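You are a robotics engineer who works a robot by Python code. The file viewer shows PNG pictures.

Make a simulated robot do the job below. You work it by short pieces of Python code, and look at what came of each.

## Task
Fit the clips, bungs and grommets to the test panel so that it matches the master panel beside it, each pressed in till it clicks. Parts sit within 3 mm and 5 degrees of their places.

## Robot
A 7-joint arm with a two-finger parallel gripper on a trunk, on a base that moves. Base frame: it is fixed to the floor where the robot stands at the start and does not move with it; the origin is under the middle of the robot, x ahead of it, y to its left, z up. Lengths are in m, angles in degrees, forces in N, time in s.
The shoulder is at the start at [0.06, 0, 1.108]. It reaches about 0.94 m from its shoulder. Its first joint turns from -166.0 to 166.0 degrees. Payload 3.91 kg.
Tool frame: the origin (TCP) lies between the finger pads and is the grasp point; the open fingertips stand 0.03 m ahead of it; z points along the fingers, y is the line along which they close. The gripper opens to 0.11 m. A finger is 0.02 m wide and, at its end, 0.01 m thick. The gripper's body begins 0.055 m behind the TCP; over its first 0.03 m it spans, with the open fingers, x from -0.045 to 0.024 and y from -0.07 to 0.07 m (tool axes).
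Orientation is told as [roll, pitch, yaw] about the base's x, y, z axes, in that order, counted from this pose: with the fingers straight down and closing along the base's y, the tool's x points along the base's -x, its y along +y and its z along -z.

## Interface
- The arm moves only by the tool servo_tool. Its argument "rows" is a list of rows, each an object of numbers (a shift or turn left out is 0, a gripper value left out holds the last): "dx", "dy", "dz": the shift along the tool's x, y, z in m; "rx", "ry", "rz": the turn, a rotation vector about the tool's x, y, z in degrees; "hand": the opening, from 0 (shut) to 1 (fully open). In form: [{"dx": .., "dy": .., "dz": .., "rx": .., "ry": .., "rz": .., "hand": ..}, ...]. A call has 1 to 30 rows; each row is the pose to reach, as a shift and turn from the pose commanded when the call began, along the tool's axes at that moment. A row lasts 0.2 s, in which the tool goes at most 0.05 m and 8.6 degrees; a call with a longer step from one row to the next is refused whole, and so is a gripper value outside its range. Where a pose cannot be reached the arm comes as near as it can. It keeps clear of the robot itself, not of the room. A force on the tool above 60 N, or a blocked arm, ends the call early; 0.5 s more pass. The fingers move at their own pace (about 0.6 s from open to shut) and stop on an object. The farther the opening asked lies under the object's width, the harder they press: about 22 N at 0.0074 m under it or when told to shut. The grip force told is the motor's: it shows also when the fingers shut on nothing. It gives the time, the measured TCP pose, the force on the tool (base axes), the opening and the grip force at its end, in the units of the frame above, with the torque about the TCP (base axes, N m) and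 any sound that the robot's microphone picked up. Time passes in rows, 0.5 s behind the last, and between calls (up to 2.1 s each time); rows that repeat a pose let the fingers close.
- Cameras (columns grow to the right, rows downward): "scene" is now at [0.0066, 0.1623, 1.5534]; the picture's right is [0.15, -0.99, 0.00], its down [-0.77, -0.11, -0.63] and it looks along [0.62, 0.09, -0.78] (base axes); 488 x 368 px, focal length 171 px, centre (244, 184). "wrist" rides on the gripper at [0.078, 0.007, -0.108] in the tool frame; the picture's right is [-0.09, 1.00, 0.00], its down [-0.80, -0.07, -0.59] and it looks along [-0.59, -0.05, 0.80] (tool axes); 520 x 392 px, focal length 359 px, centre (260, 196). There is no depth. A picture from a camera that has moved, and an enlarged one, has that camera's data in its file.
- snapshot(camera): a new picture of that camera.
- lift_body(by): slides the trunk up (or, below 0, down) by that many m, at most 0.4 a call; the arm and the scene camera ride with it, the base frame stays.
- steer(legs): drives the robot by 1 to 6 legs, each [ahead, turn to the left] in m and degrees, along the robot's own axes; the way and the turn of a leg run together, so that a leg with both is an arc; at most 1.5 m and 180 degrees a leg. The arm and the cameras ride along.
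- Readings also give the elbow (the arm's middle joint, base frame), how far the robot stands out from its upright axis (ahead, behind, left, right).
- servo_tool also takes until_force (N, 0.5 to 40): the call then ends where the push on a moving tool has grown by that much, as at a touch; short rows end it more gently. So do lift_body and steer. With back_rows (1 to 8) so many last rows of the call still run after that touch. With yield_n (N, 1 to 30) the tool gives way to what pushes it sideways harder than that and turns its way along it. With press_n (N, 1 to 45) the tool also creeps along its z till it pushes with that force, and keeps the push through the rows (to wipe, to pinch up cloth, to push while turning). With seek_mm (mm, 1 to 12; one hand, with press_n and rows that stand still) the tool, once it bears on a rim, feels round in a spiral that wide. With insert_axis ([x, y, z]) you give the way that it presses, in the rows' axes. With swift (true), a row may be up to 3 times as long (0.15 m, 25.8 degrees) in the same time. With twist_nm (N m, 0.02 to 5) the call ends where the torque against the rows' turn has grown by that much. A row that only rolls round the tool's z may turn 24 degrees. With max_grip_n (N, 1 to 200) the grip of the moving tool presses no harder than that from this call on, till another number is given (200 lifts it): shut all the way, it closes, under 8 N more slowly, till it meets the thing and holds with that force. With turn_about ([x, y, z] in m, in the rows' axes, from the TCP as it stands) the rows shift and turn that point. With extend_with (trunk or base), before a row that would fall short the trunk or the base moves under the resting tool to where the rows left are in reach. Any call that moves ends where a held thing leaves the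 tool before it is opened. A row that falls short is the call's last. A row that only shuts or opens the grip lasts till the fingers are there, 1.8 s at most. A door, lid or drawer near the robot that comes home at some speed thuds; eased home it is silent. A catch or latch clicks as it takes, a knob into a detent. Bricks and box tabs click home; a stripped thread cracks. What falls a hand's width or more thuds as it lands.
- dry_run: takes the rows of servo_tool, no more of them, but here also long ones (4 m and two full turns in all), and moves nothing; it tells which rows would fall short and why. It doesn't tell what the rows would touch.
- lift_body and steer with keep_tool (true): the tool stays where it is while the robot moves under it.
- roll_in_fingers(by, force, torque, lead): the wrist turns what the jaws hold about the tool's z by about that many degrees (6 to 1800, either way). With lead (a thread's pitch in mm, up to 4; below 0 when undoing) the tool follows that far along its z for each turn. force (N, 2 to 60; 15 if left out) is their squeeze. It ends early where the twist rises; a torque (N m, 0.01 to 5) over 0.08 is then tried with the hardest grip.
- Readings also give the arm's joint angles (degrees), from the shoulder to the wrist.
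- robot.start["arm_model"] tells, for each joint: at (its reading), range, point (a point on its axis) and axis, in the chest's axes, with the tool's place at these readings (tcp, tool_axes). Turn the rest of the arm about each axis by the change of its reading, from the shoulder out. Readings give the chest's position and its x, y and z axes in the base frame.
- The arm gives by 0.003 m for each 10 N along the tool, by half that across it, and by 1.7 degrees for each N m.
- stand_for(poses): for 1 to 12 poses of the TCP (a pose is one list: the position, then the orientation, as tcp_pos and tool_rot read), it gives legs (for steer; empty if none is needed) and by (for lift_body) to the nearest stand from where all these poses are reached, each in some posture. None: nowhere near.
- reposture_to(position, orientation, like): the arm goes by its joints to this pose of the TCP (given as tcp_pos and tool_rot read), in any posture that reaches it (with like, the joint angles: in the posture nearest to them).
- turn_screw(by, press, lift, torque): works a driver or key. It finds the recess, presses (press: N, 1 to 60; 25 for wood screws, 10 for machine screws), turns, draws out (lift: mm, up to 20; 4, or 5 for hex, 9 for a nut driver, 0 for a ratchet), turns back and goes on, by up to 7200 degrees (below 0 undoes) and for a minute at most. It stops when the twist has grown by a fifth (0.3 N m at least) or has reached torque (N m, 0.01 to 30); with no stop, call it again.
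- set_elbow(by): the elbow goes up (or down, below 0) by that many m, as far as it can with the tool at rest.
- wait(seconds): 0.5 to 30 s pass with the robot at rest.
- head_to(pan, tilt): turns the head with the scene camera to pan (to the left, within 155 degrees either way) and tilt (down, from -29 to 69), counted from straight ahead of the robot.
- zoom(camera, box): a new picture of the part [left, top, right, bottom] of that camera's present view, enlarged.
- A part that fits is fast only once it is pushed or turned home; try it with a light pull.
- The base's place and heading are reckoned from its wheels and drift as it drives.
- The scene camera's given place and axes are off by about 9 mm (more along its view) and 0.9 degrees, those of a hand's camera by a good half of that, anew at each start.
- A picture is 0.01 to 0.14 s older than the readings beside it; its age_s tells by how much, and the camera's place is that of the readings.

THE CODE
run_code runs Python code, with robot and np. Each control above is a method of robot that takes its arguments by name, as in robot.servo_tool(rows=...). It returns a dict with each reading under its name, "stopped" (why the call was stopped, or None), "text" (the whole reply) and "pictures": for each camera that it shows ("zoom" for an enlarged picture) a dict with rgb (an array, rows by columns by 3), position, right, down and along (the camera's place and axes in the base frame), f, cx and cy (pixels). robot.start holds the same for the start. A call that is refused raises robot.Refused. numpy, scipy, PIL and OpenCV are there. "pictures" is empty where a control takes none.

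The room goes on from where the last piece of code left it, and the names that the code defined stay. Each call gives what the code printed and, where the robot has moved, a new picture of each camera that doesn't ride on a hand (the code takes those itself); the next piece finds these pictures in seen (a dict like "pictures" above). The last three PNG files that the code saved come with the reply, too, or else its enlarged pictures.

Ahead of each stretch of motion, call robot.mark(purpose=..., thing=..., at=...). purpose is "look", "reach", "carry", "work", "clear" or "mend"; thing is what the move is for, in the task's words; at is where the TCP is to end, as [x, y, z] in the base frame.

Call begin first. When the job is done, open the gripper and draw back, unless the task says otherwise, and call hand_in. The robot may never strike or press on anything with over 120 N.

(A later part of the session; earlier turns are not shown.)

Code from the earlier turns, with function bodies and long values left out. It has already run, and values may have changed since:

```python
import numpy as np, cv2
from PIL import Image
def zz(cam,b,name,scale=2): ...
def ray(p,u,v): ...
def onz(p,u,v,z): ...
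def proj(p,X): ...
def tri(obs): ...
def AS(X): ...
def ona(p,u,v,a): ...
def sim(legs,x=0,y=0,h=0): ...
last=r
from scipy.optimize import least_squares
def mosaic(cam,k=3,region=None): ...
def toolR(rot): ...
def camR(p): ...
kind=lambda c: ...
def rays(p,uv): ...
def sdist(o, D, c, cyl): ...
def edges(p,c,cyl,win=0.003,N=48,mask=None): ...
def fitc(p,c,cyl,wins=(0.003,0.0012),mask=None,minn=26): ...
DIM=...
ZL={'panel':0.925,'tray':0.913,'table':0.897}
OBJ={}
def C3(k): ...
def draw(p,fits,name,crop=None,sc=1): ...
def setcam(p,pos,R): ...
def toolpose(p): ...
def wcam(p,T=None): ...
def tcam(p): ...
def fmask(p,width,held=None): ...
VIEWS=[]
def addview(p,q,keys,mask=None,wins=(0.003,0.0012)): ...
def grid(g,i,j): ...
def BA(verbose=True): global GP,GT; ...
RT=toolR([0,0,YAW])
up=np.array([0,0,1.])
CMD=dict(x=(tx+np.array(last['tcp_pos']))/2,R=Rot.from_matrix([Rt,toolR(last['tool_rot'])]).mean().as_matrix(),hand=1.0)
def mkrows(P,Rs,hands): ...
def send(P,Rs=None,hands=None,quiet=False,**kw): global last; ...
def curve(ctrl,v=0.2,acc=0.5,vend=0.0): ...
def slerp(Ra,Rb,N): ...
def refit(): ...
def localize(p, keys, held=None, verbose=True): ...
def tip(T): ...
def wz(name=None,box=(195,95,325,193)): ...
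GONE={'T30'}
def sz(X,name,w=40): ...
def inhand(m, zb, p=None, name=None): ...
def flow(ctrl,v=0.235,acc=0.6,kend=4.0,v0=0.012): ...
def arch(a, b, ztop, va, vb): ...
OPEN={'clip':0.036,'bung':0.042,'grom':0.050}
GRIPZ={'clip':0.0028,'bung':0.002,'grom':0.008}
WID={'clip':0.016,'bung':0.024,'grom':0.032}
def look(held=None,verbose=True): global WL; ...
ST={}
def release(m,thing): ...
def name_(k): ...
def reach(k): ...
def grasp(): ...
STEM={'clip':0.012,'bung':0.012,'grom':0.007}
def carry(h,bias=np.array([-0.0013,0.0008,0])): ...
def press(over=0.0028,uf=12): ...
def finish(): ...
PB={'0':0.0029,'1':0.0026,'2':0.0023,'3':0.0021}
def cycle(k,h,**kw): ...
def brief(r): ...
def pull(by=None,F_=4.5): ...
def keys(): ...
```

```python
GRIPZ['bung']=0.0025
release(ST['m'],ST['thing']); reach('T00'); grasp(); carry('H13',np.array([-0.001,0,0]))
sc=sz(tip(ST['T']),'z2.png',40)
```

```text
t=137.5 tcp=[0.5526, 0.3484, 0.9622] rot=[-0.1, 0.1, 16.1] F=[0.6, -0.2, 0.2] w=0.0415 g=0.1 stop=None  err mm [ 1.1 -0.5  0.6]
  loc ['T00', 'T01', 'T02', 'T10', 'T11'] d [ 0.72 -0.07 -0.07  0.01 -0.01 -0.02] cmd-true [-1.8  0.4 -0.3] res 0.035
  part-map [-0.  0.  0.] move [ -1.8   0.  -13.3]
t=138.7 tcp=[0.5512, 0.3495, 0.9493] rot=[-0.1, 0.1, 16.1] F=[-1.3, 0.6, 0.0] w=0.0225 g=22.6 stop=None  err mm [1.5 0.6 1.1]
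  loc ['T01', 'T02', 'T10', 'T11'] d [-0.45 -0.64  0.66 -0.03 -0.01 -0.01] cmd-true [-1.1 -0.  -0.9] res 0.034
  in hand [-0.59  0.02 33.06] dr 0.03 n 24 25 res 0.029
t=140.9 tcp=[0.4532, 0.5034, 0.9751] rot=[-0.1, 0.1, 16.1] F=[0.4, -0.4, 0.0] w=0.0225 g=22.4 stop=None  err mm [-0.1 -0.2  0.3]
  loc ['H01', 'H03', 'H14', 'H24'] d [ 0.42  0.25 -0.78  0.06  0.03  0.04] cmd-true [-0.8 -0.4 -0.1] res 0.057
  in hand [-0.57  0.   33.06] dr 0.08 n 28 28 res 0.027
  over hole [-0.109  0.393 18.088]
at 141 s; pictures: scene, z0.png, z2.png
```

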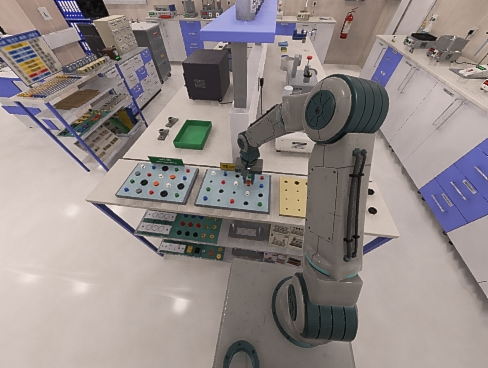

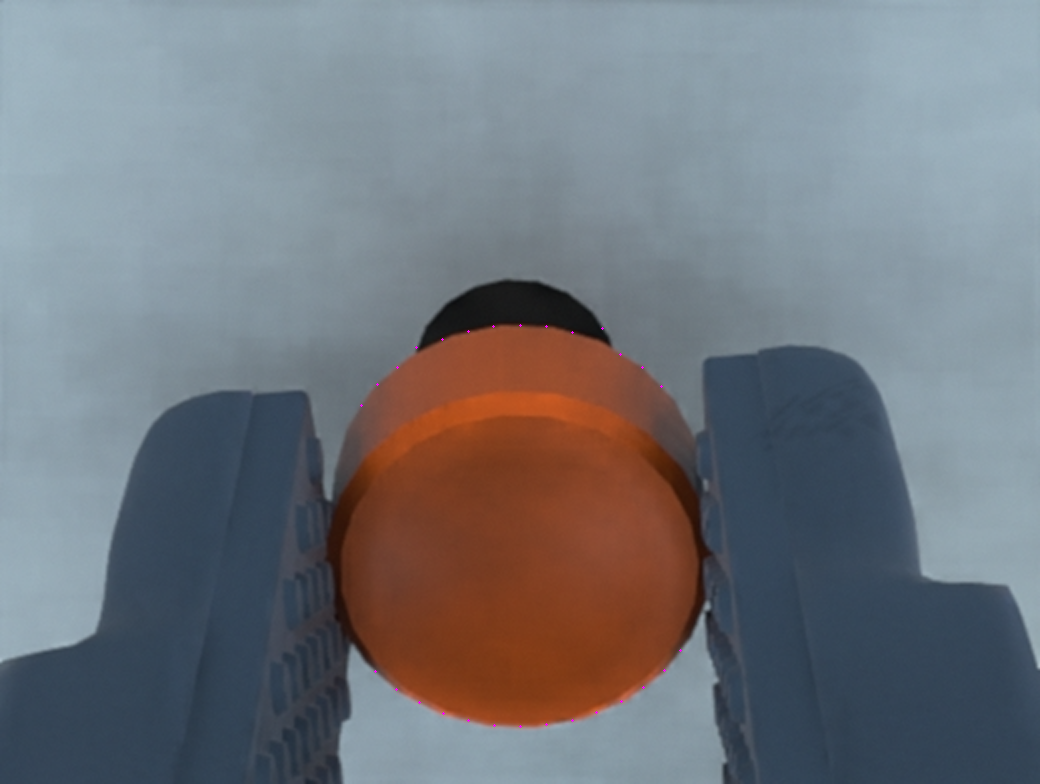

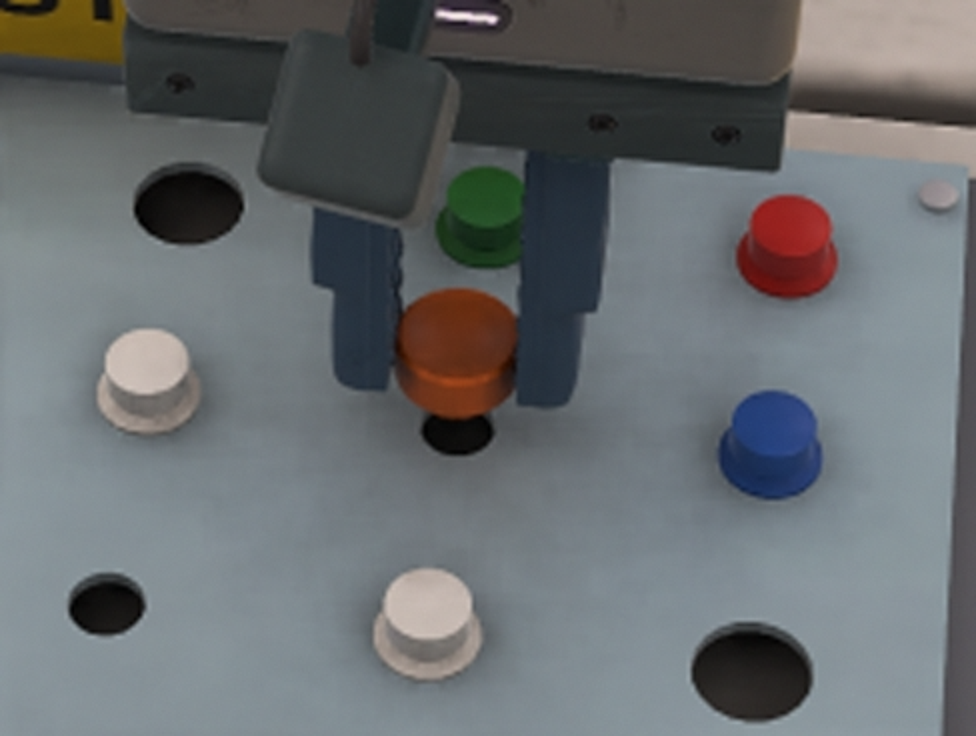

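```python
press(over=0.0045,uf=20); pull()
```

```text
t=142.5 tcp=[0.4531, 0.5033, 0.9576] rot=[-0.2, -0.1, 16.2] F=[-0.1, -1.0, 11.2] w=0.0225 g=22.5 stop=None {'heard': 'snap'} err mm [-0.4  0.1  5.4]
  loc ['H03', 'H14', 'H24'] d [ 0.42 -0.44 -0.33  0.04 -0.    0.01] cmd-true [-0.7 -0.5 -5.1] res 0.039
  in hand [-0.6   0.01 33.06] dr 0.05 n 25 26 res 0.024
  seated [0.028 0.082 0.558]
t=143.1 tcp=[0.4532, 0.5033, 0.9576] rot=[-0.1, 0.1, 16.2] F=[-0.5, 2.4, -3.8] w=0.0225 g=22.2 stop=None  err mm [-0.3  0.1 -1.7]
  pulled [0.063 0.025 0.432]
DONE H13 orange bung 13
at 143 s; pictures: scene, z0.png
```

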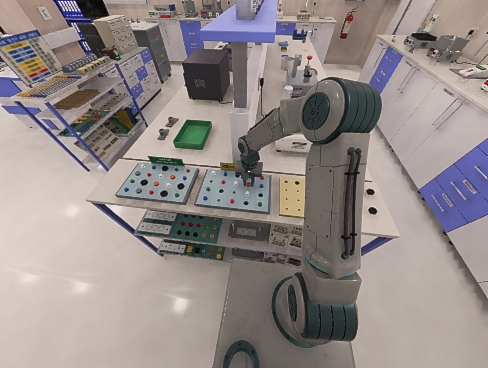

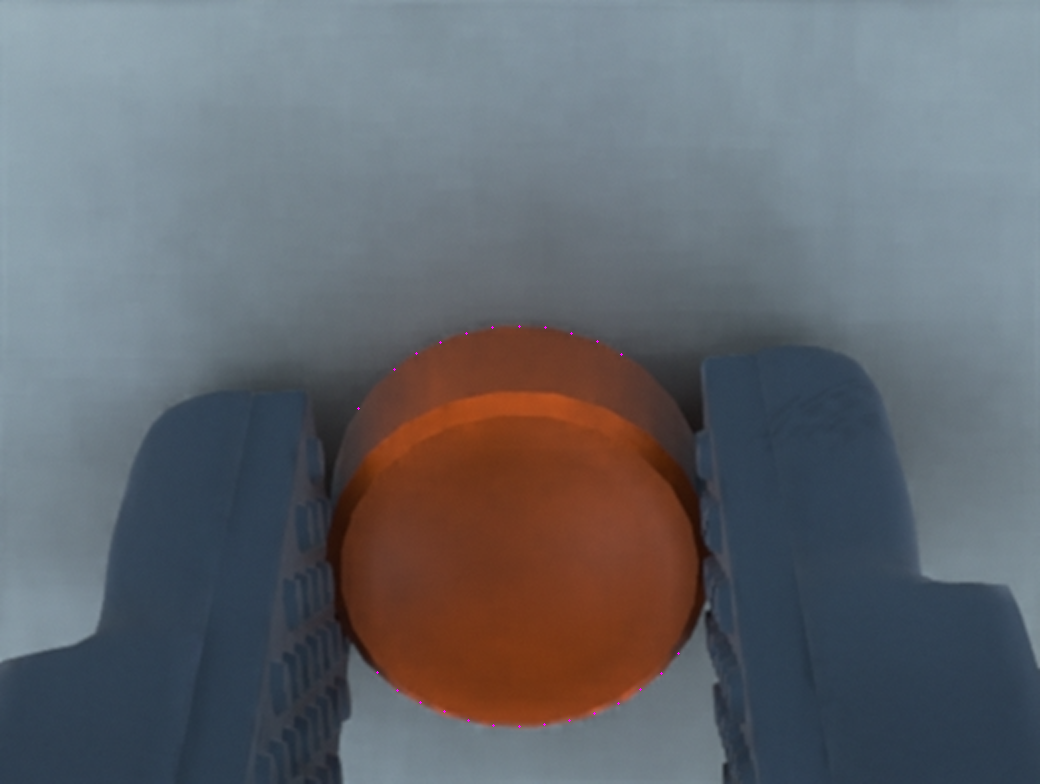

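```python
def press(over=0.0028,uf=12):
    m,h=ST['m'],ST['h']; H=C3(h); T=ST['T']
    robot.mark(purpose='work',thing=ST['thing'],at=(H-RT@ST['off']).round(4).tolist())
    d=H-(T[0]+T[1]@ST['off']); assert np.linalg.norm(d[:2])<0.004
    x=CMD['x']; zseat=x[2]+d[2]; ST['zseat']=zseat
    N=int(np.ceil((x[2]-0.002-(zseat-over))/0.0045))
    P=[np.r_[x[:2]+d[:2],z] for z in np.linspace(x[2]-0.002,zseat-over,N+1)]
    r=send(P,until_force=uf); ST['heard']=r.get('heard'); ST['rp']=r
    T,F=look(WID[m]/2+0.003); off=inhand(ST['hm'],ST['zb'],name='z0.png'); ST['T']=T
    e=AS((T[0]+T[1]@ST['off']-H)*1000); ST['e']=e; print('  seated',e)
    assert ST['heard'] and 'snap' in ST['heard'] and abs(e[2])<1.2 and not r['stopped'],'check the seat'
STEM['bung']=0.010
for k,h in [('T12','H10'),('T13','H31'),('T14','H22')]: cycle(k,h,over=0.0045,uf=22)
print(last['joint angles'],last['elbow'])
sc=sz(C3('H22'),'z2.png',90)
```

```text
t=146.8 tcp=[0.5315, 0.2345, 0.9632] rot=[-0.1, 0.1, 16.2] F=[-0.5, -0.2, 0.6] w=0.0417 g=0.1 stop=None  err mm [-0.8 -0.6  1.6]
  loc ['T00', 'T02', 'T04', 'T10', 'T11', 'T12', 'T14', 'T22', 'T23'] d [ 0.59 -0.04 -0.64  0.11 -0.    0.03] cmd-true [-0.2  0.3 -1.7] res 0.025
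  part-map [0. 0. 0.] move [ -0.2  -0.1 -14.7]
t=148.1 tcp=[0.5324, 0.2355, 0.9482] rot=[-0.1, 0.1, 16.2] F=[0.7, 0.0, 0.4] w=0.0229 g=21.8 stop=None  err mm [0.3 0.5 1.4]
  loc ['T00', 'T04', 'T10', 'T11', 'T13', 'T14', 'T21', 'T22', 'T23'] d [ 0.26 -0.83  0.12  0.11 -0.03 -0.01] cmd-true [-0.8  0.4 -1. ] res 0.024
  in hand [ 0.47  0.02 31.78] dr -0.0 n 23 24 res 0.033
t=151.5 tcp=[0.4055, 0.6753, 0.9728] rot=[-0.1, 0.1, 16.2] F=[-0.4, -0.7, -0.3] w=0.0229 g=22.7 stop=None  err mm [ 0.8 -1.5  1.3]
  loc ['H02', 'H11', 'H21'] d [ 0.28  0.8  -0.55  0.03 -0.02 -0.02] cmd-true [-1.6 -0.6 -0.7] res 0.041
  in hand [ 0.48  0.   31.78] dr 0.06 n 27 28 res 0.047
  over hole [ 1.01   0.244 16.678]
t=153.2 tcp=[0.4047, 0.6766, 0.9571] rot=[0.1, -0.3, 16.2] F=[3.1, -0.2, 11.4] w=0.0229 g=21.4 stop=None {'heard': 'snap'} err mm [0.9 0.3 6.7]
  loc ['H02', 'H11', 'H20', 'H21'] d [-0.03 -0.02 -0.08 -0.03 -0.02  0.01] cmd-true [-1.3 -0.4 -6.1] res 0.037
  in hand [ 0.45  0.04 31.78] dr 0.04 n 17 18 res 0.025
  seated [-0.126 -0.006  0.872]
t=153.8 tcp=[0.4048, 0.6768, 0.9571] rot=[-0.1, -0.1, 16.2] F=[1.0, 0.3, -6.2] w=0.0229 g=21.6 stop=None  err mm [ 1.   0.5 -1.6]
  pulled [-0.124  0.021  0.8  ]
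DONE H10 grey bung 14
t=158.8 tcp=[0.5461, 0.1851, 0.9617] rot=[-0.1, 0.0, 16.2] F=[-0.5, -0.2, -0.4] w=0.0417 g=0.1 stop=None  err mm [-0.6 -0.1  0.1]
  loc ['T01', 'T03', 'T11', 'T12', 'T13', 'T23', 'T24'] d [ 0.53 -0.3  -0.11  0.03  0.04  0.03] cmd-true [-0.1  0.6  0.4] res 0.027
  part-map [0. 0. 0.] move [ -0.1   0.2 -12.7]
t=160.3 tcp=[0.5463, 0.1836, 0.9483] rot=[0.0, 0.0, 16.2] F=[-0.2, 0.4, -0.3] w=0.0227 g=21.7 stop=None  err mm [-0.3 -1.8 -0.6]
  loc ['T01', 'T11', 'T12', 'T14', 'T22', 'T23', 'T24'] d [-0.21  0.05  0.89  0.03 -0.    0.  ] cmd-true [-0.4  0.6 -0. ] res 0.023
  in hand [ 0.18 -0.   32.85] dr -0.01 n 25 26 res 0.058
t=163.6 tcp=[0.3258, 0.5911, 0.9731] rot=[0.0, 0.0, 16.2] F=[-0.8, -0.7, 0.0] w=0.0227 g=21.4 stop=None  err mm [ 0.9 -0.2  0.5]
  loc ['H21', 'H30', 'H32', 'H33'] d [ 0.18 -0.66  0.29 -0.07 -0.06 -0.02] cmd-true [-1.1 -0.   0.1] res 0.037
  in hand [ 0.14  0.03 32.85] dr 0.06 n 29 28 res 0.038
  over hole [ 0.38 -0.06 15.92]
t=165.3 tcp=[0.3246, 0.5923, 0.9567] rot=[-0.2, -0.1, 16.4] F=[-1.6, -1.8, 11.6] w=0.0227 g=21.9 stop=None {'heard': 'snap'} err mm [0.1 1.  4.5]
  loc ['H21', 'H30', 'H32'] d [ 0.08 -0.4   0.44  0.03 -0.05 -0.07] cmd-true [-0.9 -0.1 -4.4] res 0.048
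  in hand [ 0.11  0.03 32.85] dr 0.04 n 21 22 res 0.032
  seated [ 0.007  0.05  -0.022]
t=165.9 tcp=[0.3246, 0.5924, 0.9566] rot=[-0.1, -0.1, 16.3] F=[-0.7, 0.0, -7.3] w=0.0227 g=21.9 stop=None  err mm [ 0.1  1.1 -2.5]
  pulled [-0.001  0.048 -0.019]
DONE H31 grey bung 15
t=170.6 tcp=[0.5613, 0.1358, 0.9624] rot=[-0.1, -0.1, 16.3] F=[-0.9, 1.1, -1.2] w=0.0417 g=0.1 stop=None  err mm [0.2 0.6 0.8]
  loc ['T02', 'T04', 'T12', 'T13', 'T14', 'T24', 'Gb'] d [ 0.06 -0.43 -0.21  0.04  0.03 -0.04] cmd-true [-0.6 -0.8  0.1] res 0.036
  part-map [0. 0. 0.] move [ -0.6  -1.1 -13. ]
t=171.9 tcp=[0.5612, 0.1345, 0.9484] rot=[-0.1, 0.0, 16.3] F=[-0.4, -0.1, -0.2] w=0.0229 g=22.1 stop=None  err mm [ 0.7  0.4 -0.2]
  loc ['T02', 'T12', 'T13', 'T23', 'T24', 'Gb'] d [-0.12 -0.6  -0.41  0.08  0.01 -0.07] cmd-true [-0.8 -0.2  0.1] res 0.029
  in hand [-0.15  0.02 32.42] dr 0.06 n 26 27 res 0.031
t=175.3 tcp=[0.3896, 0.5485, 0.9734] rot=[-0.1, -0.1, 16.3] F=[0.8, 0.2, 0.6] w=0.0229 g=22.0 stop=None  err mm [0.3 1.1 1.2]
  loc ['H14', 'H21', 'H24', 'H32', 'H33'] d [ 0.53 -0.51 -0.51  0.01  0.07 -0.01] cmd-true [-1.  -0.6  0.5] res 0.036
  in hand [-0.1   0.02 32.42] dr 0.08 n 29 28 res 0.046
  over hole [ 0.341  0.476 15.473]
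t=176.8 tcp=[0.3899, 0.547, 0.9579] rot=[-0.1, -0.2, 16.3] F=[-0.2, -1.0, 12.2] w=0.0229 g=22.2 stop=None {'heard': 'snap'} err mm [0.8 0.1 5.7]
  loc ['H14', 'H21', 'H32', 'H33'] d [-0.12  0.11 -0.6   0.03  0.01 -0.02] cmd-true [-0.9 -0.6 -4.8] res 0.031
  in hand [-0.14  0.01 32.42] dr 0.06 n 26 27 res 0.029
  seated [0.007 0.044 0.847]
t=177.4 tcp=[0.39, 0.547, 0.9578] rot=[-0.2, 0.0, 16.3] F=[0.1, -0.1, -7.5] w=0.0229 g=22.2 stop=None  err mm [ 0.9  0.1 -1.6]
  pulled [0.019 0.032 0.662]
DONE H22 orange bung 16
[-13.3, 33.4, 26.8, 111.0, -22.4, 40.9, 52.5] [0.2834, 0.3165, 1.4055]
at 177 s; pictures: scene, z0.png, z2.png
```

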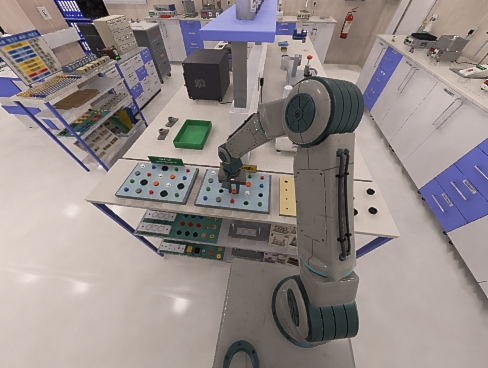

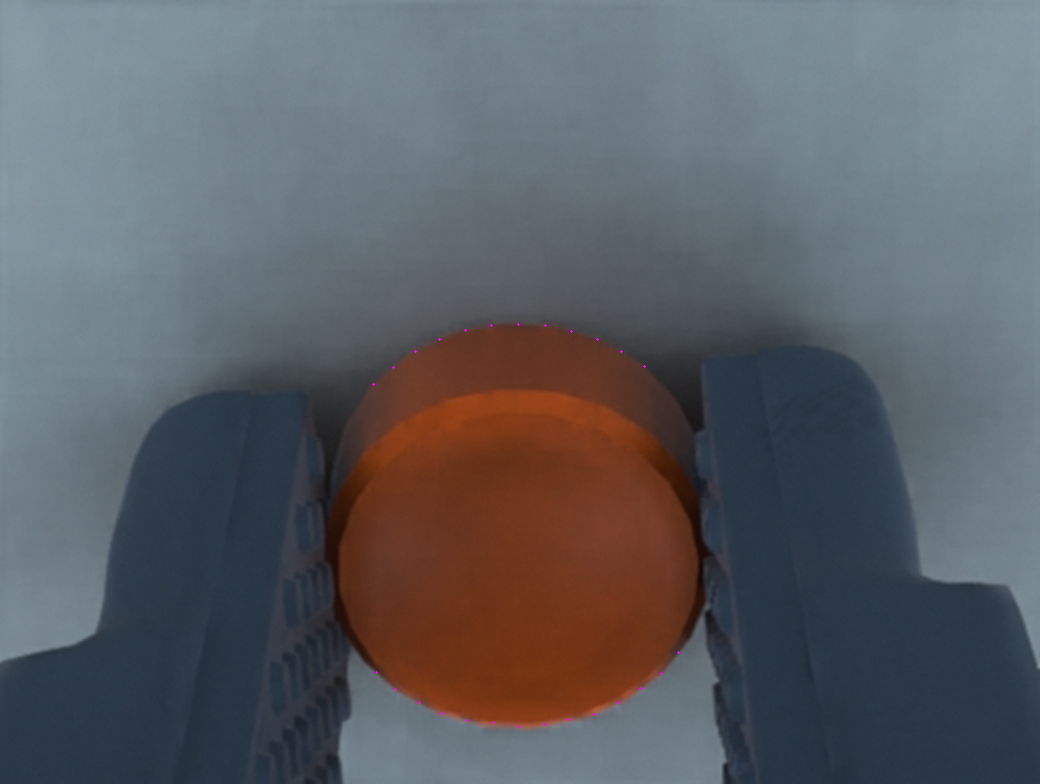

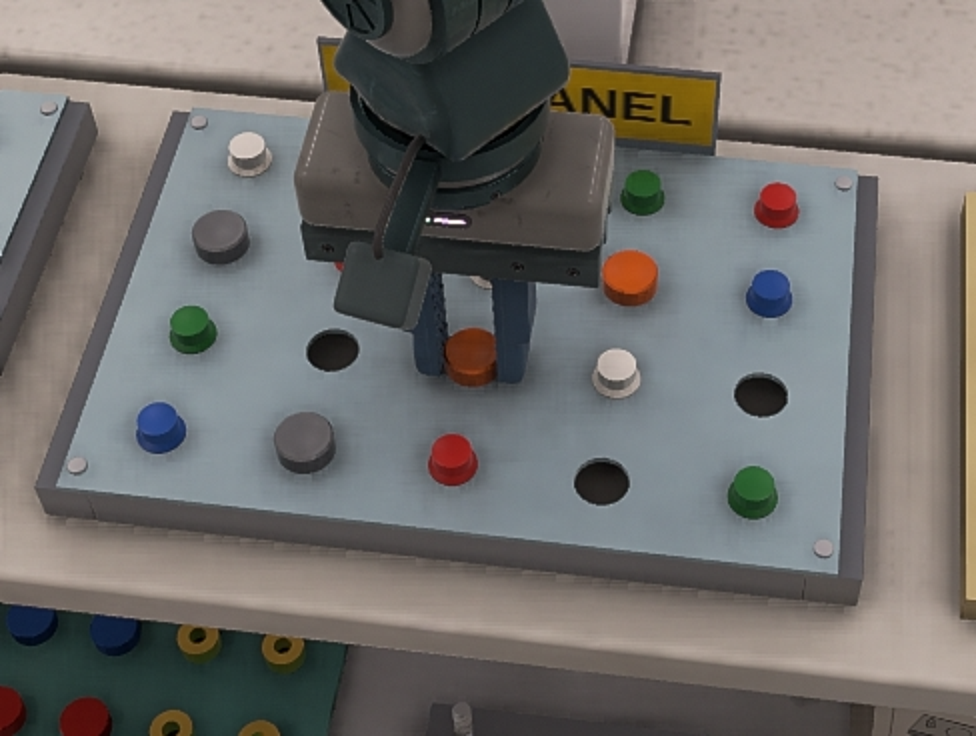

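```python
OPEN['grom']=0.046
release(ST['m'],ST['thing']); reach('Ga')
WL=mosaic('wrist',4,(0,0,520,294))
T,F=localize(WL,[k for k in keys() if k[0]!='G'])
q=wcam(WL,T); mk=fmask(WL,last['width'])
FG={}
for k in ['Ga','Gb','Gc','Gd']:
    f=fitc(q,C3(k),DIM['grom'],mask=mk,minn=15)
    if f: FG[k]=f; print(k,((f['c']-C3(k))*1000).round(2),round(f['dr'],2),round(f['rms'],3),f['n'],f['inl'])
ob=[(q,f,k) for k,f in FG.items()]+[(V['q'],f,k) for V in VIEWS for k,f in V['F'].items() if k[0]=='G']
gk=['Ga','Gb','Gc','Gd']
def rs(x): return np.concatenate([sdist(q_['position'],rays(q_,f['E']),np.r_[x[3+2*gk.index(k):5+2*gk.index(k)]/1000,0],[tuple(x[:3]/1000)])*1000 for q_,f,k in ob])
s=least_squares(rs,np.r_[16,907,916,np.concatenate([OBJ[k]['xy'] for k in gk])*1000],loss='soft_l1',f_scale=0.15); print(s.x.round(2),np.median(np.abs(s.fun)),ZL)
print(tip(T))
draw(WL,FG,'z0.png',sc=0.5)
```

```text
t=182.1 tcp=[0.5, 0.0624, 0.9519] rot=[-0.2, -0.1, 16.3] F=[-0.6, 0.2, -0.1] w=0.0456 g=0.1 stop=None  err mm [ 0.3 -0.9 -0.8]
  loc ['T23', 'T34'] d [-0.35  0.12  0.17  0.02 -0.   -0.05] cmd-true [-0.1  1.  -0. ] res 0.019
Gb [0.28 0.31 0.  ] -0.08 0.105 20 19
Gc [0.59 0.06 0.  ] 0.06 0.05 47 48
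[ 15.8  908.08 917.25 481.29  63.9  576.69  60.35 545.27 -30.65 651.21 -24.14] 0.07818743091307645 {'panel': np.float64(0.9237646081147058), 'tray': np.float64(0.9160556614496024), 'table': np.float64(0.9016816899675811)}
[0.49983918 0.06224666 0.92275168]
at 182 s; pictures: scene, z0.png
```

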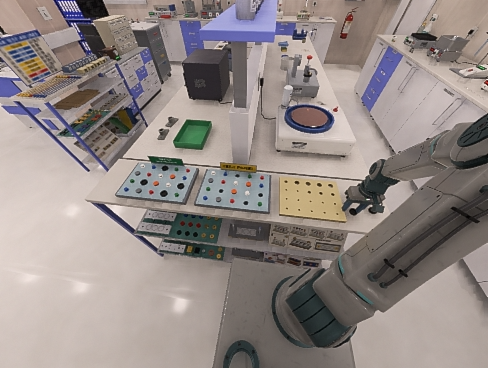

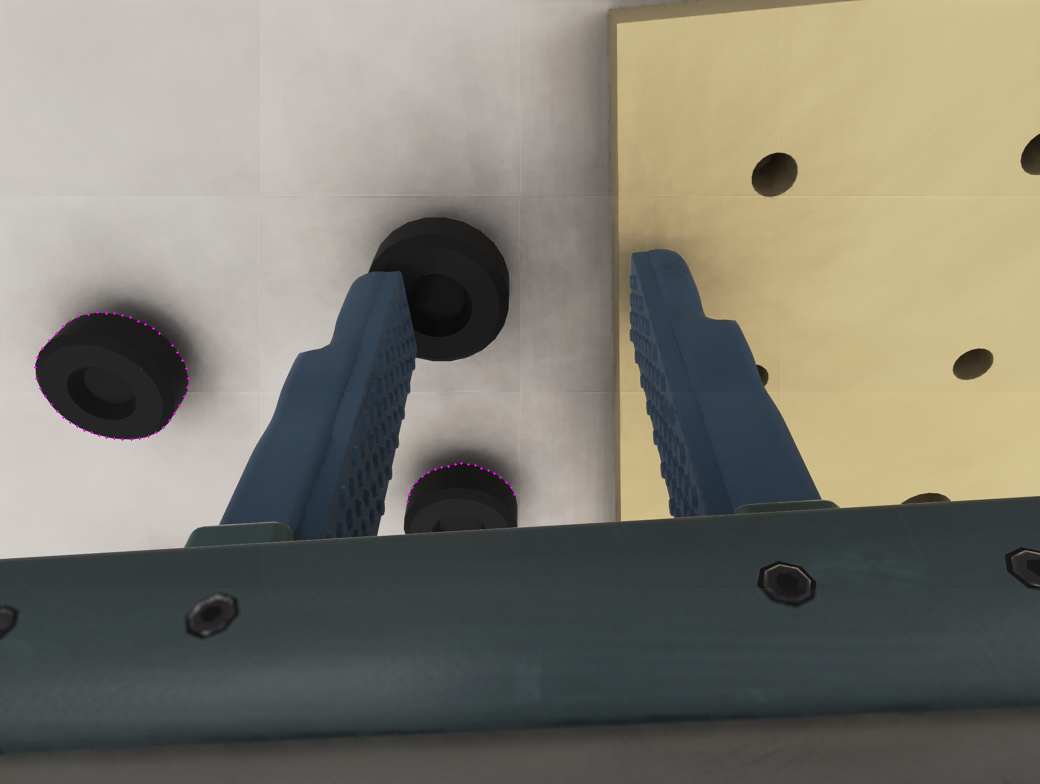

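```python
print('views that saw each grommet',{k:[i for i,V in enumerate(VIEWS) if k in V['F']] for k in gk})
DIM['grom']=[(0.0158,0.0064,0.0155)]; DIM['gromH']=[(0.0158,0,0.0091)]
for k in gk[1:]: OBJ[k]['xy']=s.x[3+2*gk.index(k):5+2*gk.index(k)]/1000
c0=onz(q,438*2,289*2,0.9125); f=fitc(q,np.r_[c0[:2],ZL['table']],DIM['grom'],mask=mk,minn=15); print('now',f['c'],f['dr'],f['rms'],f['n'],f['inl'])
OBJ['Ga']['xy']=f['c'][:2].copy()
for k in ['Ga','Gb','Gd']:
    f0=fitc(VIEWS[0]['q'],C3(k),DIM['grom']); print(k,'first scene picture minus map',((f0['c']-C3(k))*1000).round(1),f0['rms'])
print(AS((C3('Ga')-tip(T))*1000))
S2=mosaic('scene',4,(110,150,390,242))
Image.fromarray(S2['rgb'][610:880,450:1100]).resize((1300,540),Image.BICUBIC).save('z0.png')
```

```text
views that saw each grommet {'Ga': [], 'Gb': [0, 1], 'Gc': [1], 'Gd': [1]}
now [0.5059728  0.04479726 0.90168169] 0.07267130434853847 0.03402757586352331 34 35
Ga first scene picture minus map [-0.3  0.   0. ] 0.06248322175474588
Gb first scene picture minus map [-0.2  0.1  0. ] 0.0959591414381503
Gd first scene picture minus map [-0.4  0.3  0. ] 0.1776510842698899
[  1.022 -18.468 -21.07 ]
at 182 s; pictures: z0.png
```

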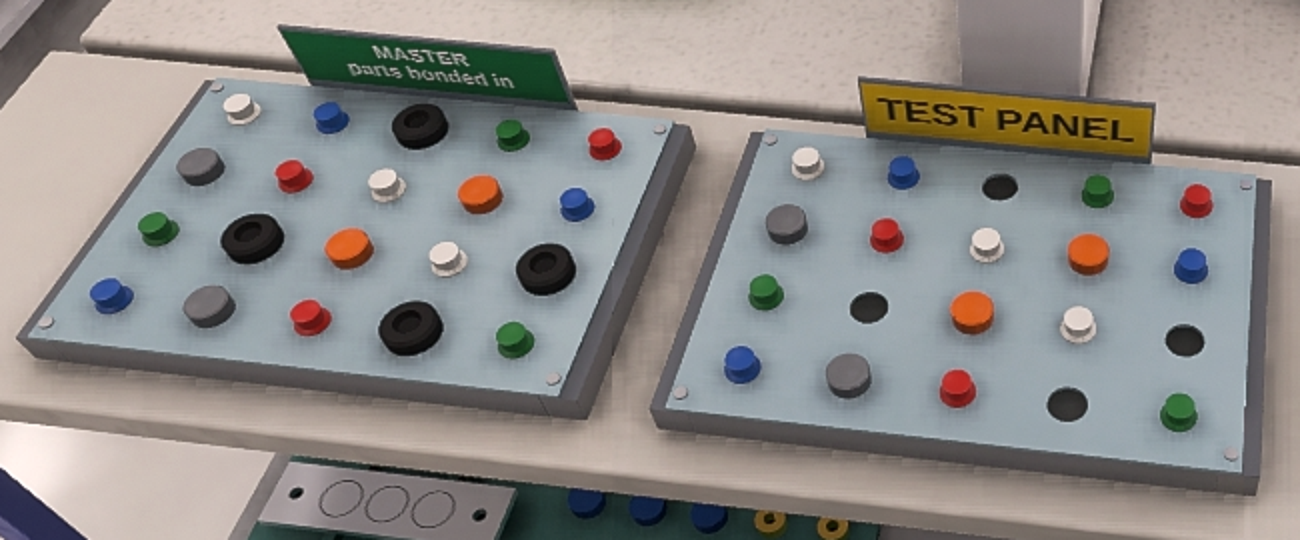

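```python
GRIPZ['grom']=0.0089; STEM['grom']=0.008
def held(C):
    k,m=ST['k'],ST['m']; GONE.add(k)
    global WL
    WL=mosaic('wrist',4,(0,0,520,294)); T,F=localize(WL,keys(),WID[m]/2+0.003)
    zb=(T[1].T@(C-T[0]))[2]-0.0064; ST['zb']=zb; ST['hm']='gromH'
    ST['off']=inhand('gromH',zb,name='z1.png'); print('  expected',(T[1].T@(C-T[0])*1000).round(2))
C=C3('Ga'); d=C+up*GRIPZ['grom']-tip(T); x=CMD['x'].copy()
robot.mark(purpose='reach',thing='grommet',at=(C+up*(0.03+GRIPZ['grom'])).round(4).tolist())
P=[x+d*f_ for f_ in ([0.35,0.35,0],[0.8,0.8,0],[0.98,0.98,0.15],[1,1,0.6],[1,1,0.93],[1,1,1],[1,1,1])]
r=send(P,hands=[None]*6+[0.0]); assert not r['stopped'] and 0.028<r['width']<0.033
held(C)
carry('H21',np.array([-0.001,-0.0003,0]))
sc=sz(tip(ST['T']),'z2.png',40)
```

```text
t=184.0 tcp=[0.507, 0.0457, 0.9406] rot=[-0.2, -0.1, 16.3] F=[0.0, 0.2, 0.7] w=0.0308 g=21.7 stop=None  err mm [ 1.2 -0.2  0.1]
  loc ['T24', 'T34', 'Gc'] d [-0.17  0.19  0.28  0.    0.07 -0.01] cmd-true [-0.8 -0.1 -0.5] res 0.032
  in hand [ 0.63  0.03 32.9 ] dr 0.14 n 32 33 res 0.043
  expected [ 0.95 -0.84 39.3 ]
t=187.9 tcp=[0.3735, 0.6056, 0.9694] rot=[0.1, 0.0, 16.2] F=[0.3, -0.4, -0.5] w=0.0308 g=21.9 stop=None  err mm [ 0.4  0.6 -1.3]
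  loc ['H11', 'H20', 'H22', 'H32'] d [-0.09 -0.16  0.15  0.25  0.06  0.01] cmd-true [-1.1 -0.7  0.7] res 0.086
  in hand [ 0.64  0.05 32.9 ] dr 0.16 n 29 27 res 0.053
  over hole [ 0.194  0.646 13.343]
at 188 s; pictures: scene, z1.png, z0.png, z2.png
```

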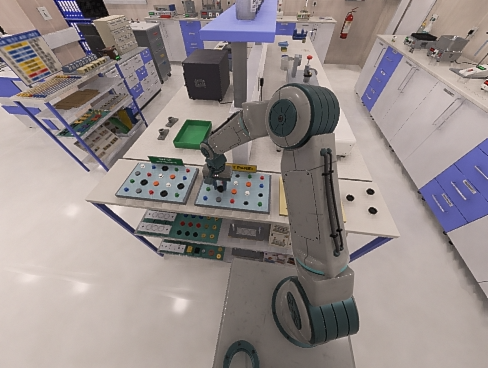

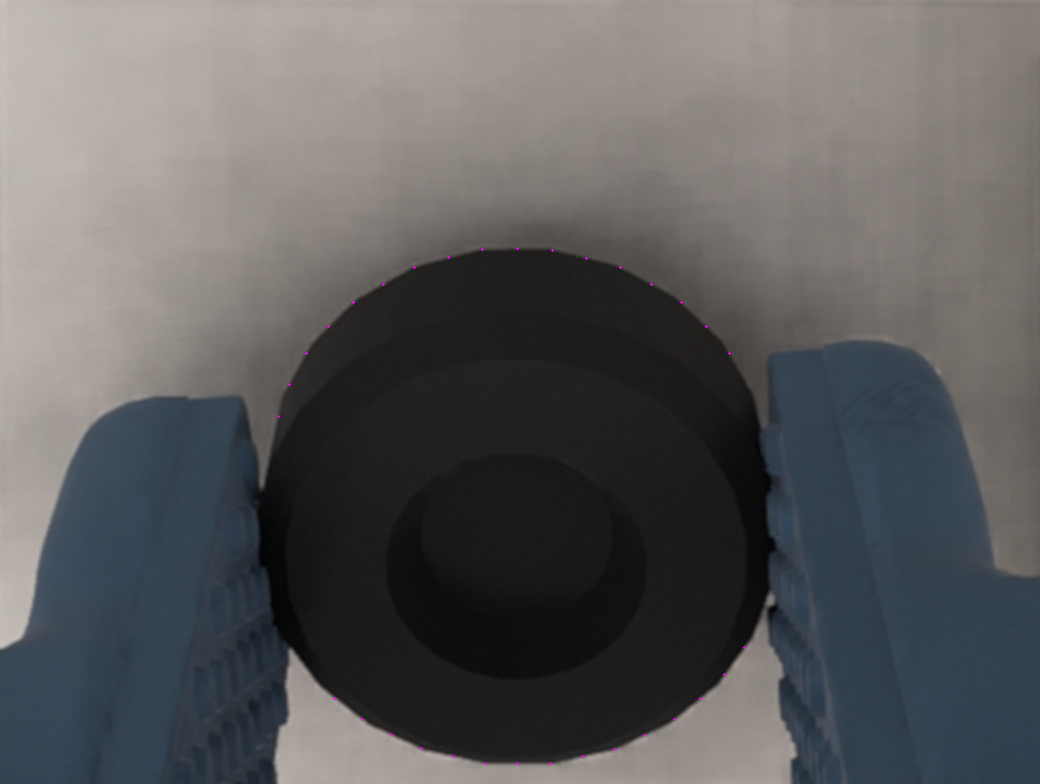

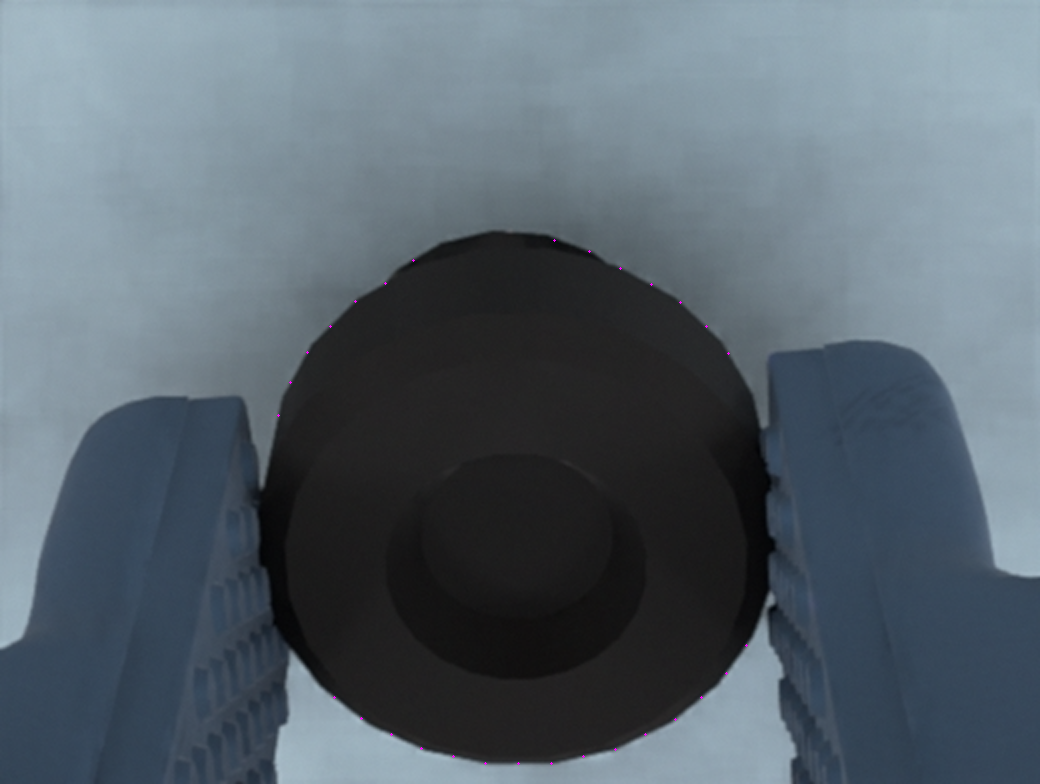

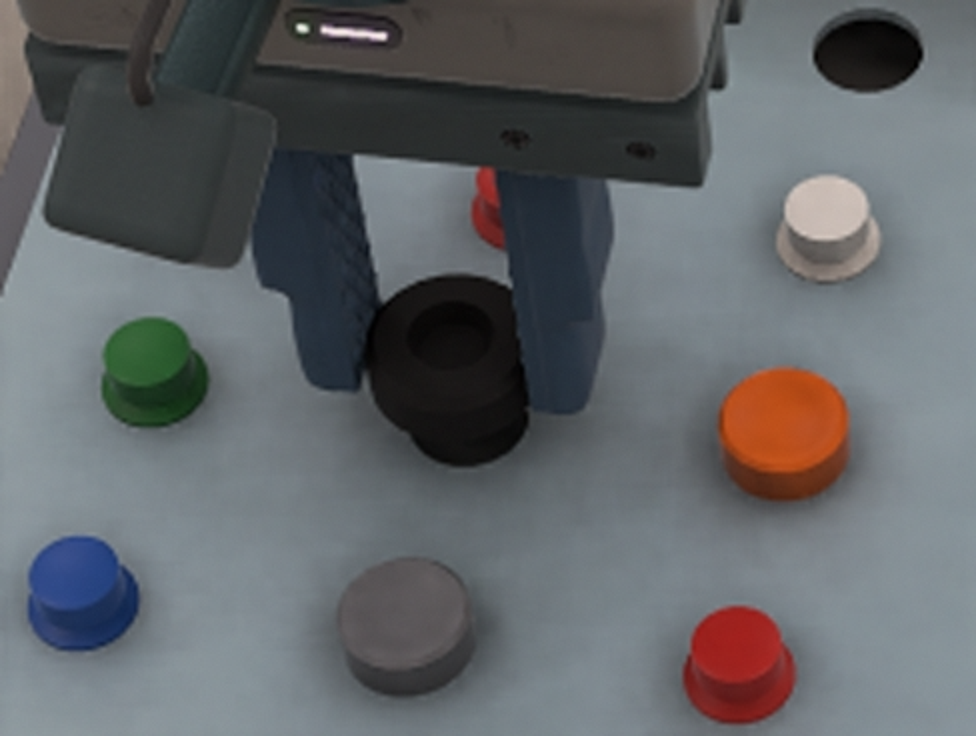

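```python
for h,dz in [('H13',0.0005),('H10',0.0008),('H22',0.0007)]:
    DIM['b'+h]=[(0.01192,dz,0.0089+dz)]; OBJ[h]['m']='b'+h
T,F=look(0.019); ST['T']=T; print(AS((T[0]+T[1]@ST['off']-C3('H21'))*1000))
press(over=0.0055,uf=24); pull()
```

```text
loc ['H11', 'H20', 'H22', 'H32'] d [-0.11  0.06  0.29  0.01  0.01 -0.02] cmd-true [-1.1 -1.   0.5] res 0.044
[ 0.228  0.718 13.482]
t=189.3 tcp=[0.3741, 0.6048, 0.9571] rot=[0.0, -0.1, 16.1] F=[2.0, 1.2, 10.5] w=0.0307 g=22.4 stop=None {'heard': 'snap'} err mm [1.  0.6 5.4]
  loc ['H11', 'H20', 'H22', 'H32'] d [-0.06  0.09 -0.85  0.   -0.03  0.02] cmd-true [-1.2 -1.1 -4.2] res 0.047
  in hand [ 0.53 -0.01 32.9 ] dr 0.16 n 31 32 res 0.045
  seated [ 0.278  0.009 -0.782]
t=189.9 tcp=[0.3741, 0.6048, 0.9571] rot=[0.0, -0.1, 16.1] F=[1.9, 4.2, -6.1] w=0.0307 g=22.2 stop=None  err mm [ 1.   0.6 -1.6]
  pulled [ 0.274 -0.007 -0.774]
DONE H21 grommet 17
at 190 s; pictures: scene, z0.png
```

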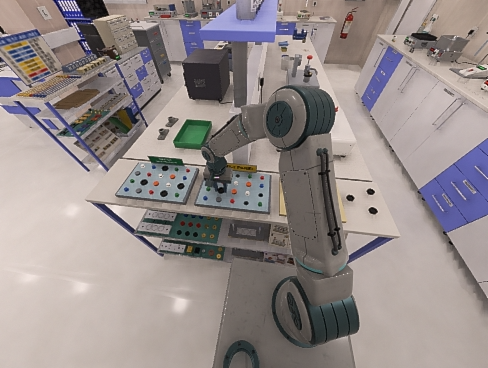

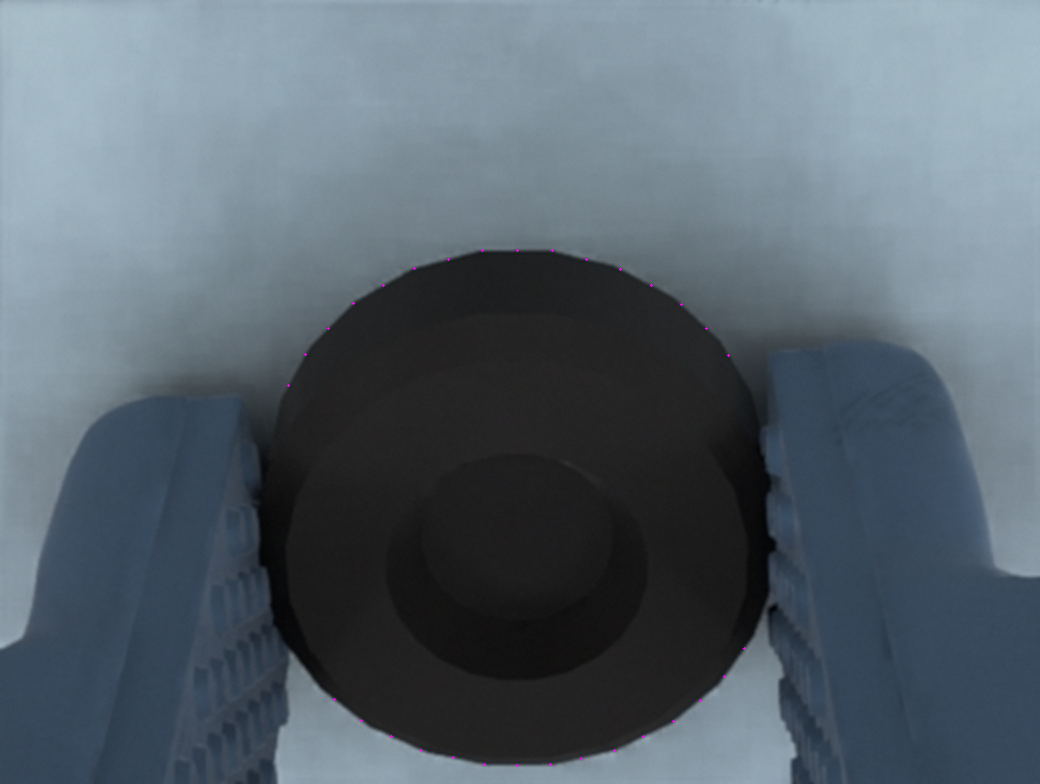

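```python
GRIPZ['grom']=0.0094; DIM['gromH']=[(0.01587,0,0.0091)]
def grasp():
    k,m=ST['k'],ST['m']; T,F=look()
    f=fitc(wcam(WL,T),C3(k),DIM[m],wins=(0.003,0.001),mask=fmask(WL,last['width']),minn=20); assert f and f['rms']<0.15; C=f['c']
    d=C+up*GRIPZ[m]-tip(T); print('  part-map',((C-C3(k))*1000).round(1),'dr',round(f['dr'],2),'move',(d*1000).round(1)); assert np.linalg.norm(d[:2])<0.005 and -0.019<d[2]<-0.007
    x=CMD['x']; P=[x+d*[0.8,0.8,0.55],x+d*[1,1,0.93],x+d,x+d]
    r=send(P,hands=[None,None,None,0.0]); assert not r['stopped'] and WID[m]-0.0036<r['width']<WID[m]+0.001
    GONE.add(k); T,F=look(WID[m]/2+0.003)
    zb=(T[1].T@(C-T[0]))[2]-0.0071; ST['zb']=zb; ST['hm']='gromH'
    ST['off']=inhand(ST['hm'],zb)
cycle('Gb','H02',over=0.0055,uf=24); print(last['joint angles'],last['elbow'])
cycle('Gc','H33',over=0.005,uf=24); print(last['joint angles'],last['elbow'])
sc=sz(C3('H22'),'z2.png',90)
```

```text
t=195.2 tcp=[0.5767, 0.061, 0.9521] rot=[0.1, -0.1, 16.2] F=[0.1, 0.1, -0.5] w=0.0456 g=0.1 stop=None  err mm [ 0.   0.3 -2. ]
  loc ['T14', 'T24', 'Gb'] d [-0.2  -0.61  0.63  0.03  0.03 -0.04] cmd-true [-0.6  0.3  1.1] res 0.036
  part-map [0. 0. 0.] dr 0.04 move [ -0.6  -0.1 -11.9]
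t=196.9 tcp=[0.5754, 0.0599, 0.9427] rot=[0.0, -0.1, 16.2] F=[-0.3, 0.6, 0.3] w=0.0303 g=22.0 stop=None  err mm [-0.7 -0.7  0.6]
  loc ['T14', 'T24'] d [ 0.33  0.32  0.17  0.    0.   -0.02] cmd-true [-0.7  0.4  0. ] res 0.02
  in hand [ 0.45  0.15 33.32] dr -0.11 n 30 31 res 0.045
t=200.6 tcp=[0.4883, 0.5733, 0.972] rot=[0.0, -0.1, 16.2] F=[0.4, -0.1, -0.7] w=0.0303 g=22.2 stop=None  err mm [ 2.3 -1.9  0.9]
  loc ['H01', 'H03', 'H04', 'H13'] d [-0.1   0.43 -0.26  0.03 -0.02 -0.07] cmd-true [-2.   1.  -0.3] res 0.061
  in hand [ 0.46  0.17 33.32] dr -0.05 n 27 24 res 0.062
  over hole [ 1.062 -1.35  14.297]
t=201.9 tcp=[0.4852, 0.5754, 0.9574] rot=[0.0, -0.2, 16.2] F=[-0.7, -2.1, 14.4] w=0.0303 g=21.6 stop=None {'heard': 'snap'} err mm [ 0.6 -0.8  6.1]
  loc ['H01', 'H03', 'H13'] d [ 0.84 -0.13  0.41 -0.   -0.05 -0.01] cmd-true [-1.6  1.1 -6.3] res 0.065
  in hand [ 0.42  0.13 33.32] dr -0.1 n 31 32 res 0.044
  seated [-0.434  0.077  0.546]
t=202.5 tcp=[0.4853, 0.5755, 0.9575] rot=[0.0, -0.1, 16.2] F=[0.4, -0.5, -6.0] w=0.0303 g=22.3 stop=None  err mm [ 0.7 -0.7 -3.4]
  pulled [-0.446  0.072  0.596]
DONE H02 grommet 18
[-11.2, 43.0, 25.7, 92.1, -22.9, 50.1, 44.7] [0.3286, 0.3249, 1.3616]
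t=207.6 tcp=[0.5454, -0.031, 0.953] rot=[0.0, -0.1, 16.3] F=[-0.7, -0.8, -0.4] w=0.0466 g=0.0 stop=None  err mm [ 0.1 -0.7 -1.1]
  loc ['Gc'] d [-0.43  0.13 -0.23  0.    0.01  0.  ] cmd-true [-0.5  0.7  1.3] res 0.03
  part-map [ 0. -0.  0.] dr 0.0 move [ -0.5   0.3 -11.8]
t=209.3 tcp=[0.544, -0.0307, 0.9418] rot=[0.1, 0.0, 16.2] F=[-0.1, 0.2, 0.0] w=0.0307 g=22.5 stop=None  err mm [-0.7 -0.7 -0.5]
  loc [] d [0. 0. 0. 0. 0. 0.] cmd-true [0.5 0.8 0.6] res 0.0
  in hand [ 0.63  0.1  32.89] dr -0.19 n 31 32 res 0.021
t=213.2 tcp=[0.3585, 0.4749, 0.9696] rot=[0.0, 0.0, 16.2] F=[1.0, 0.4, 0.6] w=0.0307 g=21.8 stop=None  err mm [-0.2 -1.2 -1.1]
  loc ['H32', 'H34'] d [ 0.41  0.22 -0.12  0.02 -0.01 -0.01] cmd-true [-1.6 -0.3  1. ] res 0.048
  in hand [ 0.67  0.11 32.89] dr -0.13 n 26 25 res 0.026
  over hole [ 0.963  0.022 13.036]
t=214.4 tcp=[0.358, 0.4751, 0.9572] rot=[0.1, -0.2, 16.3] F=[-1.5, -0.5, 16.1] w=0.0307 g=21.9 stop=None {'heard': 'snap'} err mm [ 0.3 -0.7  4.6]
  loc ['H32', 'H34'] d [-0.04  0.86 -0.06  0.03  0.01 -0.03] cmd-true [-0.8 -0.  -5.3] res 0.054
  in hand [ 0.6   0.1  32.89] dr -0.2 n 31 32 res 0.023
  seated [-0.824  0.054  1.236]
Traceback (most recent call last):
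  File "code33", line 12, in <module>
    cycle('Gc','H33',over=0.005,uf=24); print(last['joint angles'],last['elbow'])
    ~~~~~^^^^^^^^^^^^^^^^^^^^^^^^^^^^^
  File "code23", line 3, in cycle
    release(ST['m'],ST['thing']); reach(k); grasp(); carry(h,np.array([-0.0007,0.0,0])); press(**kw); pull(PB[h[1]])
                                                                                         ~~~~~^^^^^^
  File "code28", line 11, in press
    assert ST['heard'] and 'snap' in ST['heard'] and abs(e[2])<1.2 and not r['stopped'],'check the seat'
           ^^^^^^^^^^^^^^^^^^^^^^^^^^^^^^^^^^^^^^^^^^^^^^^^^^^^^^^^^^^^^^^^^^^^^^^^^^^^
AssertionError: check the seat
at 214 s; pictures: scene, z0.png
```

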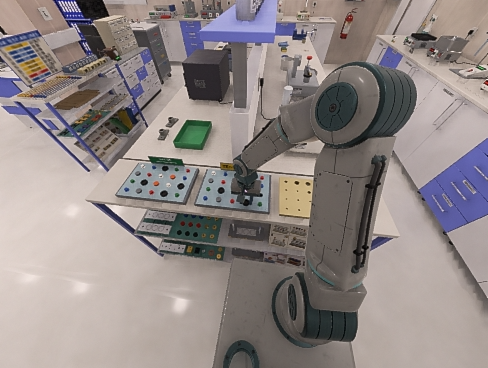

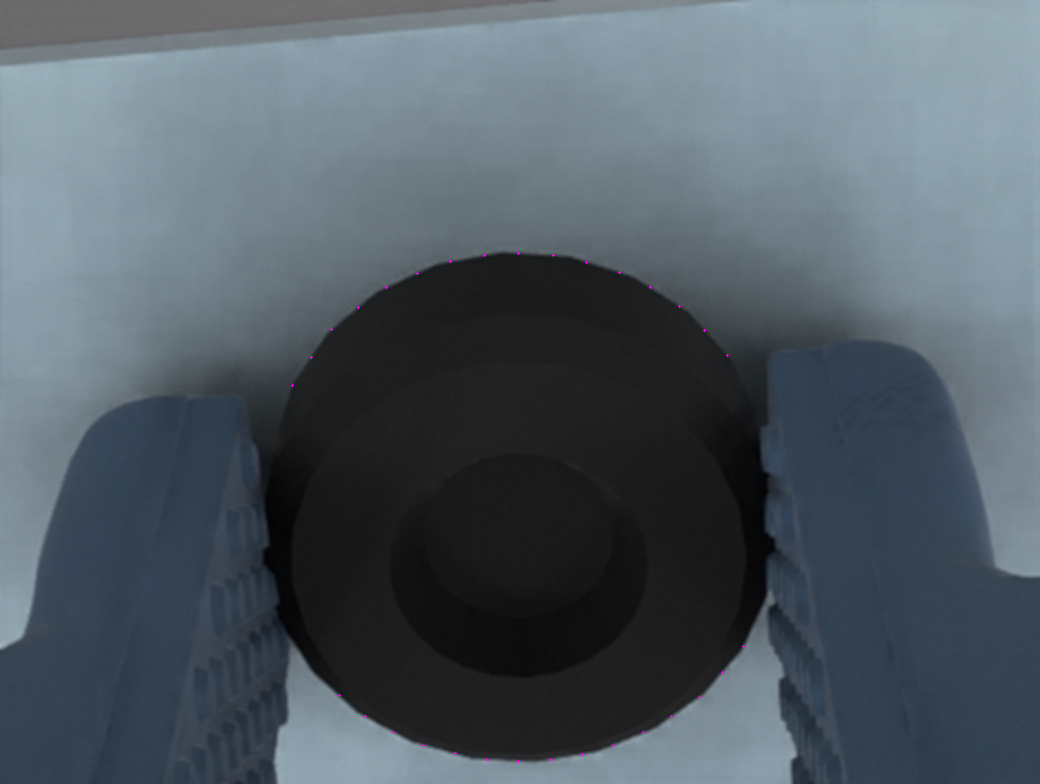

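```python
ST['zb']+=0.0013; ST['off']=inhand('gromH',ST['zb']); T=ST['T']; ST['e']=AS((T[0]+T[1]@ST['off']-C3('H33'))*1000); print(ST['e'])
pull()
release(ST['m'],ST['thing']); reach('Gd'); grasp()
ST['zb']+=0.0007; ST['off']=inhand('gromH',ST['zb'])
carry('H24',np.array([-0.001,0,0]))
```

```text
in hand [-0.13  0.03 34.19] dr -0.02 n 31 32 res 0.02
[-0.025 -0.021 -0.061]
t=215.0 tcp=[0.3581, 0.4752, 0.9572] rot=[0.1, -0.1, 16.3] F=[-0.6, -1.1, -5.5] w=0.0307 g=21.9 stop=None  err mm [ 0.4 -0.6 -2.9]
  pulled [-0.022 -0.024 -0.044]
DONE H33 grommet 19
t=220.0 tcp=[0.6511, -0.026, 0.9541] rot=[0.1, 0.0, 16.3] F=[-1.1, -0.9, 0.3] w=0.0456 g=0.2 stop=None  err mm [-0.1 -2.3  0. ]
  loc ['Gd'] d [-0.04  0.47 -0.13  0.01  0.   -0.  ] cmd-true [-0.7  1.1 -0.5] res 0.034
  part-map [ 0. -0.  0.] dr 0.0 move [ -0.7   0.7 -13.5]
t=221.3 tcp=[0.6502, -0.0232, 0.9414] rot=[0.1, 0.0, 16.2] F=[-0.1, 1.0, 0.6] w=0.0303 g=21.8 stop=None  err mm [-0.3 -0.1  0.8]
  loc [] d [0. 0. 0. 0. 0. 0.] cmd-true [-0.4  0.7 -0.6] res 0.0
  in hand [-0.26  0.16 32.4 ] dr -0.05 n 26 27 res 0.027
  in hand [-0.66  0.12 33.1 ] dr 0.04 n 26 27 res 0.027
t=224.9 tcp=[0.4215, 0.4303, 0.97] rot=[0.1, 0.0, 16.3] F=[0.5, -0.7, 0.3] w=0.0303 g=21.8 stop=None  err mm [-0.3 -1.6 -0.9]
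  loc ['T10', 'H14', 'T20', 'H34'] d [ 0.38  0.7   0.39 -0.14 -0.04 -0.05] cmd-true [-0.8  1.1  0.5] res 0.029
  in hand [-0.6   0.18 33.1 ] dr 0.09 n 26 23 res 0.074
  over hole [-0.569 -1.041 13.485]
at 225 s; pictures: scene, z0.png
```

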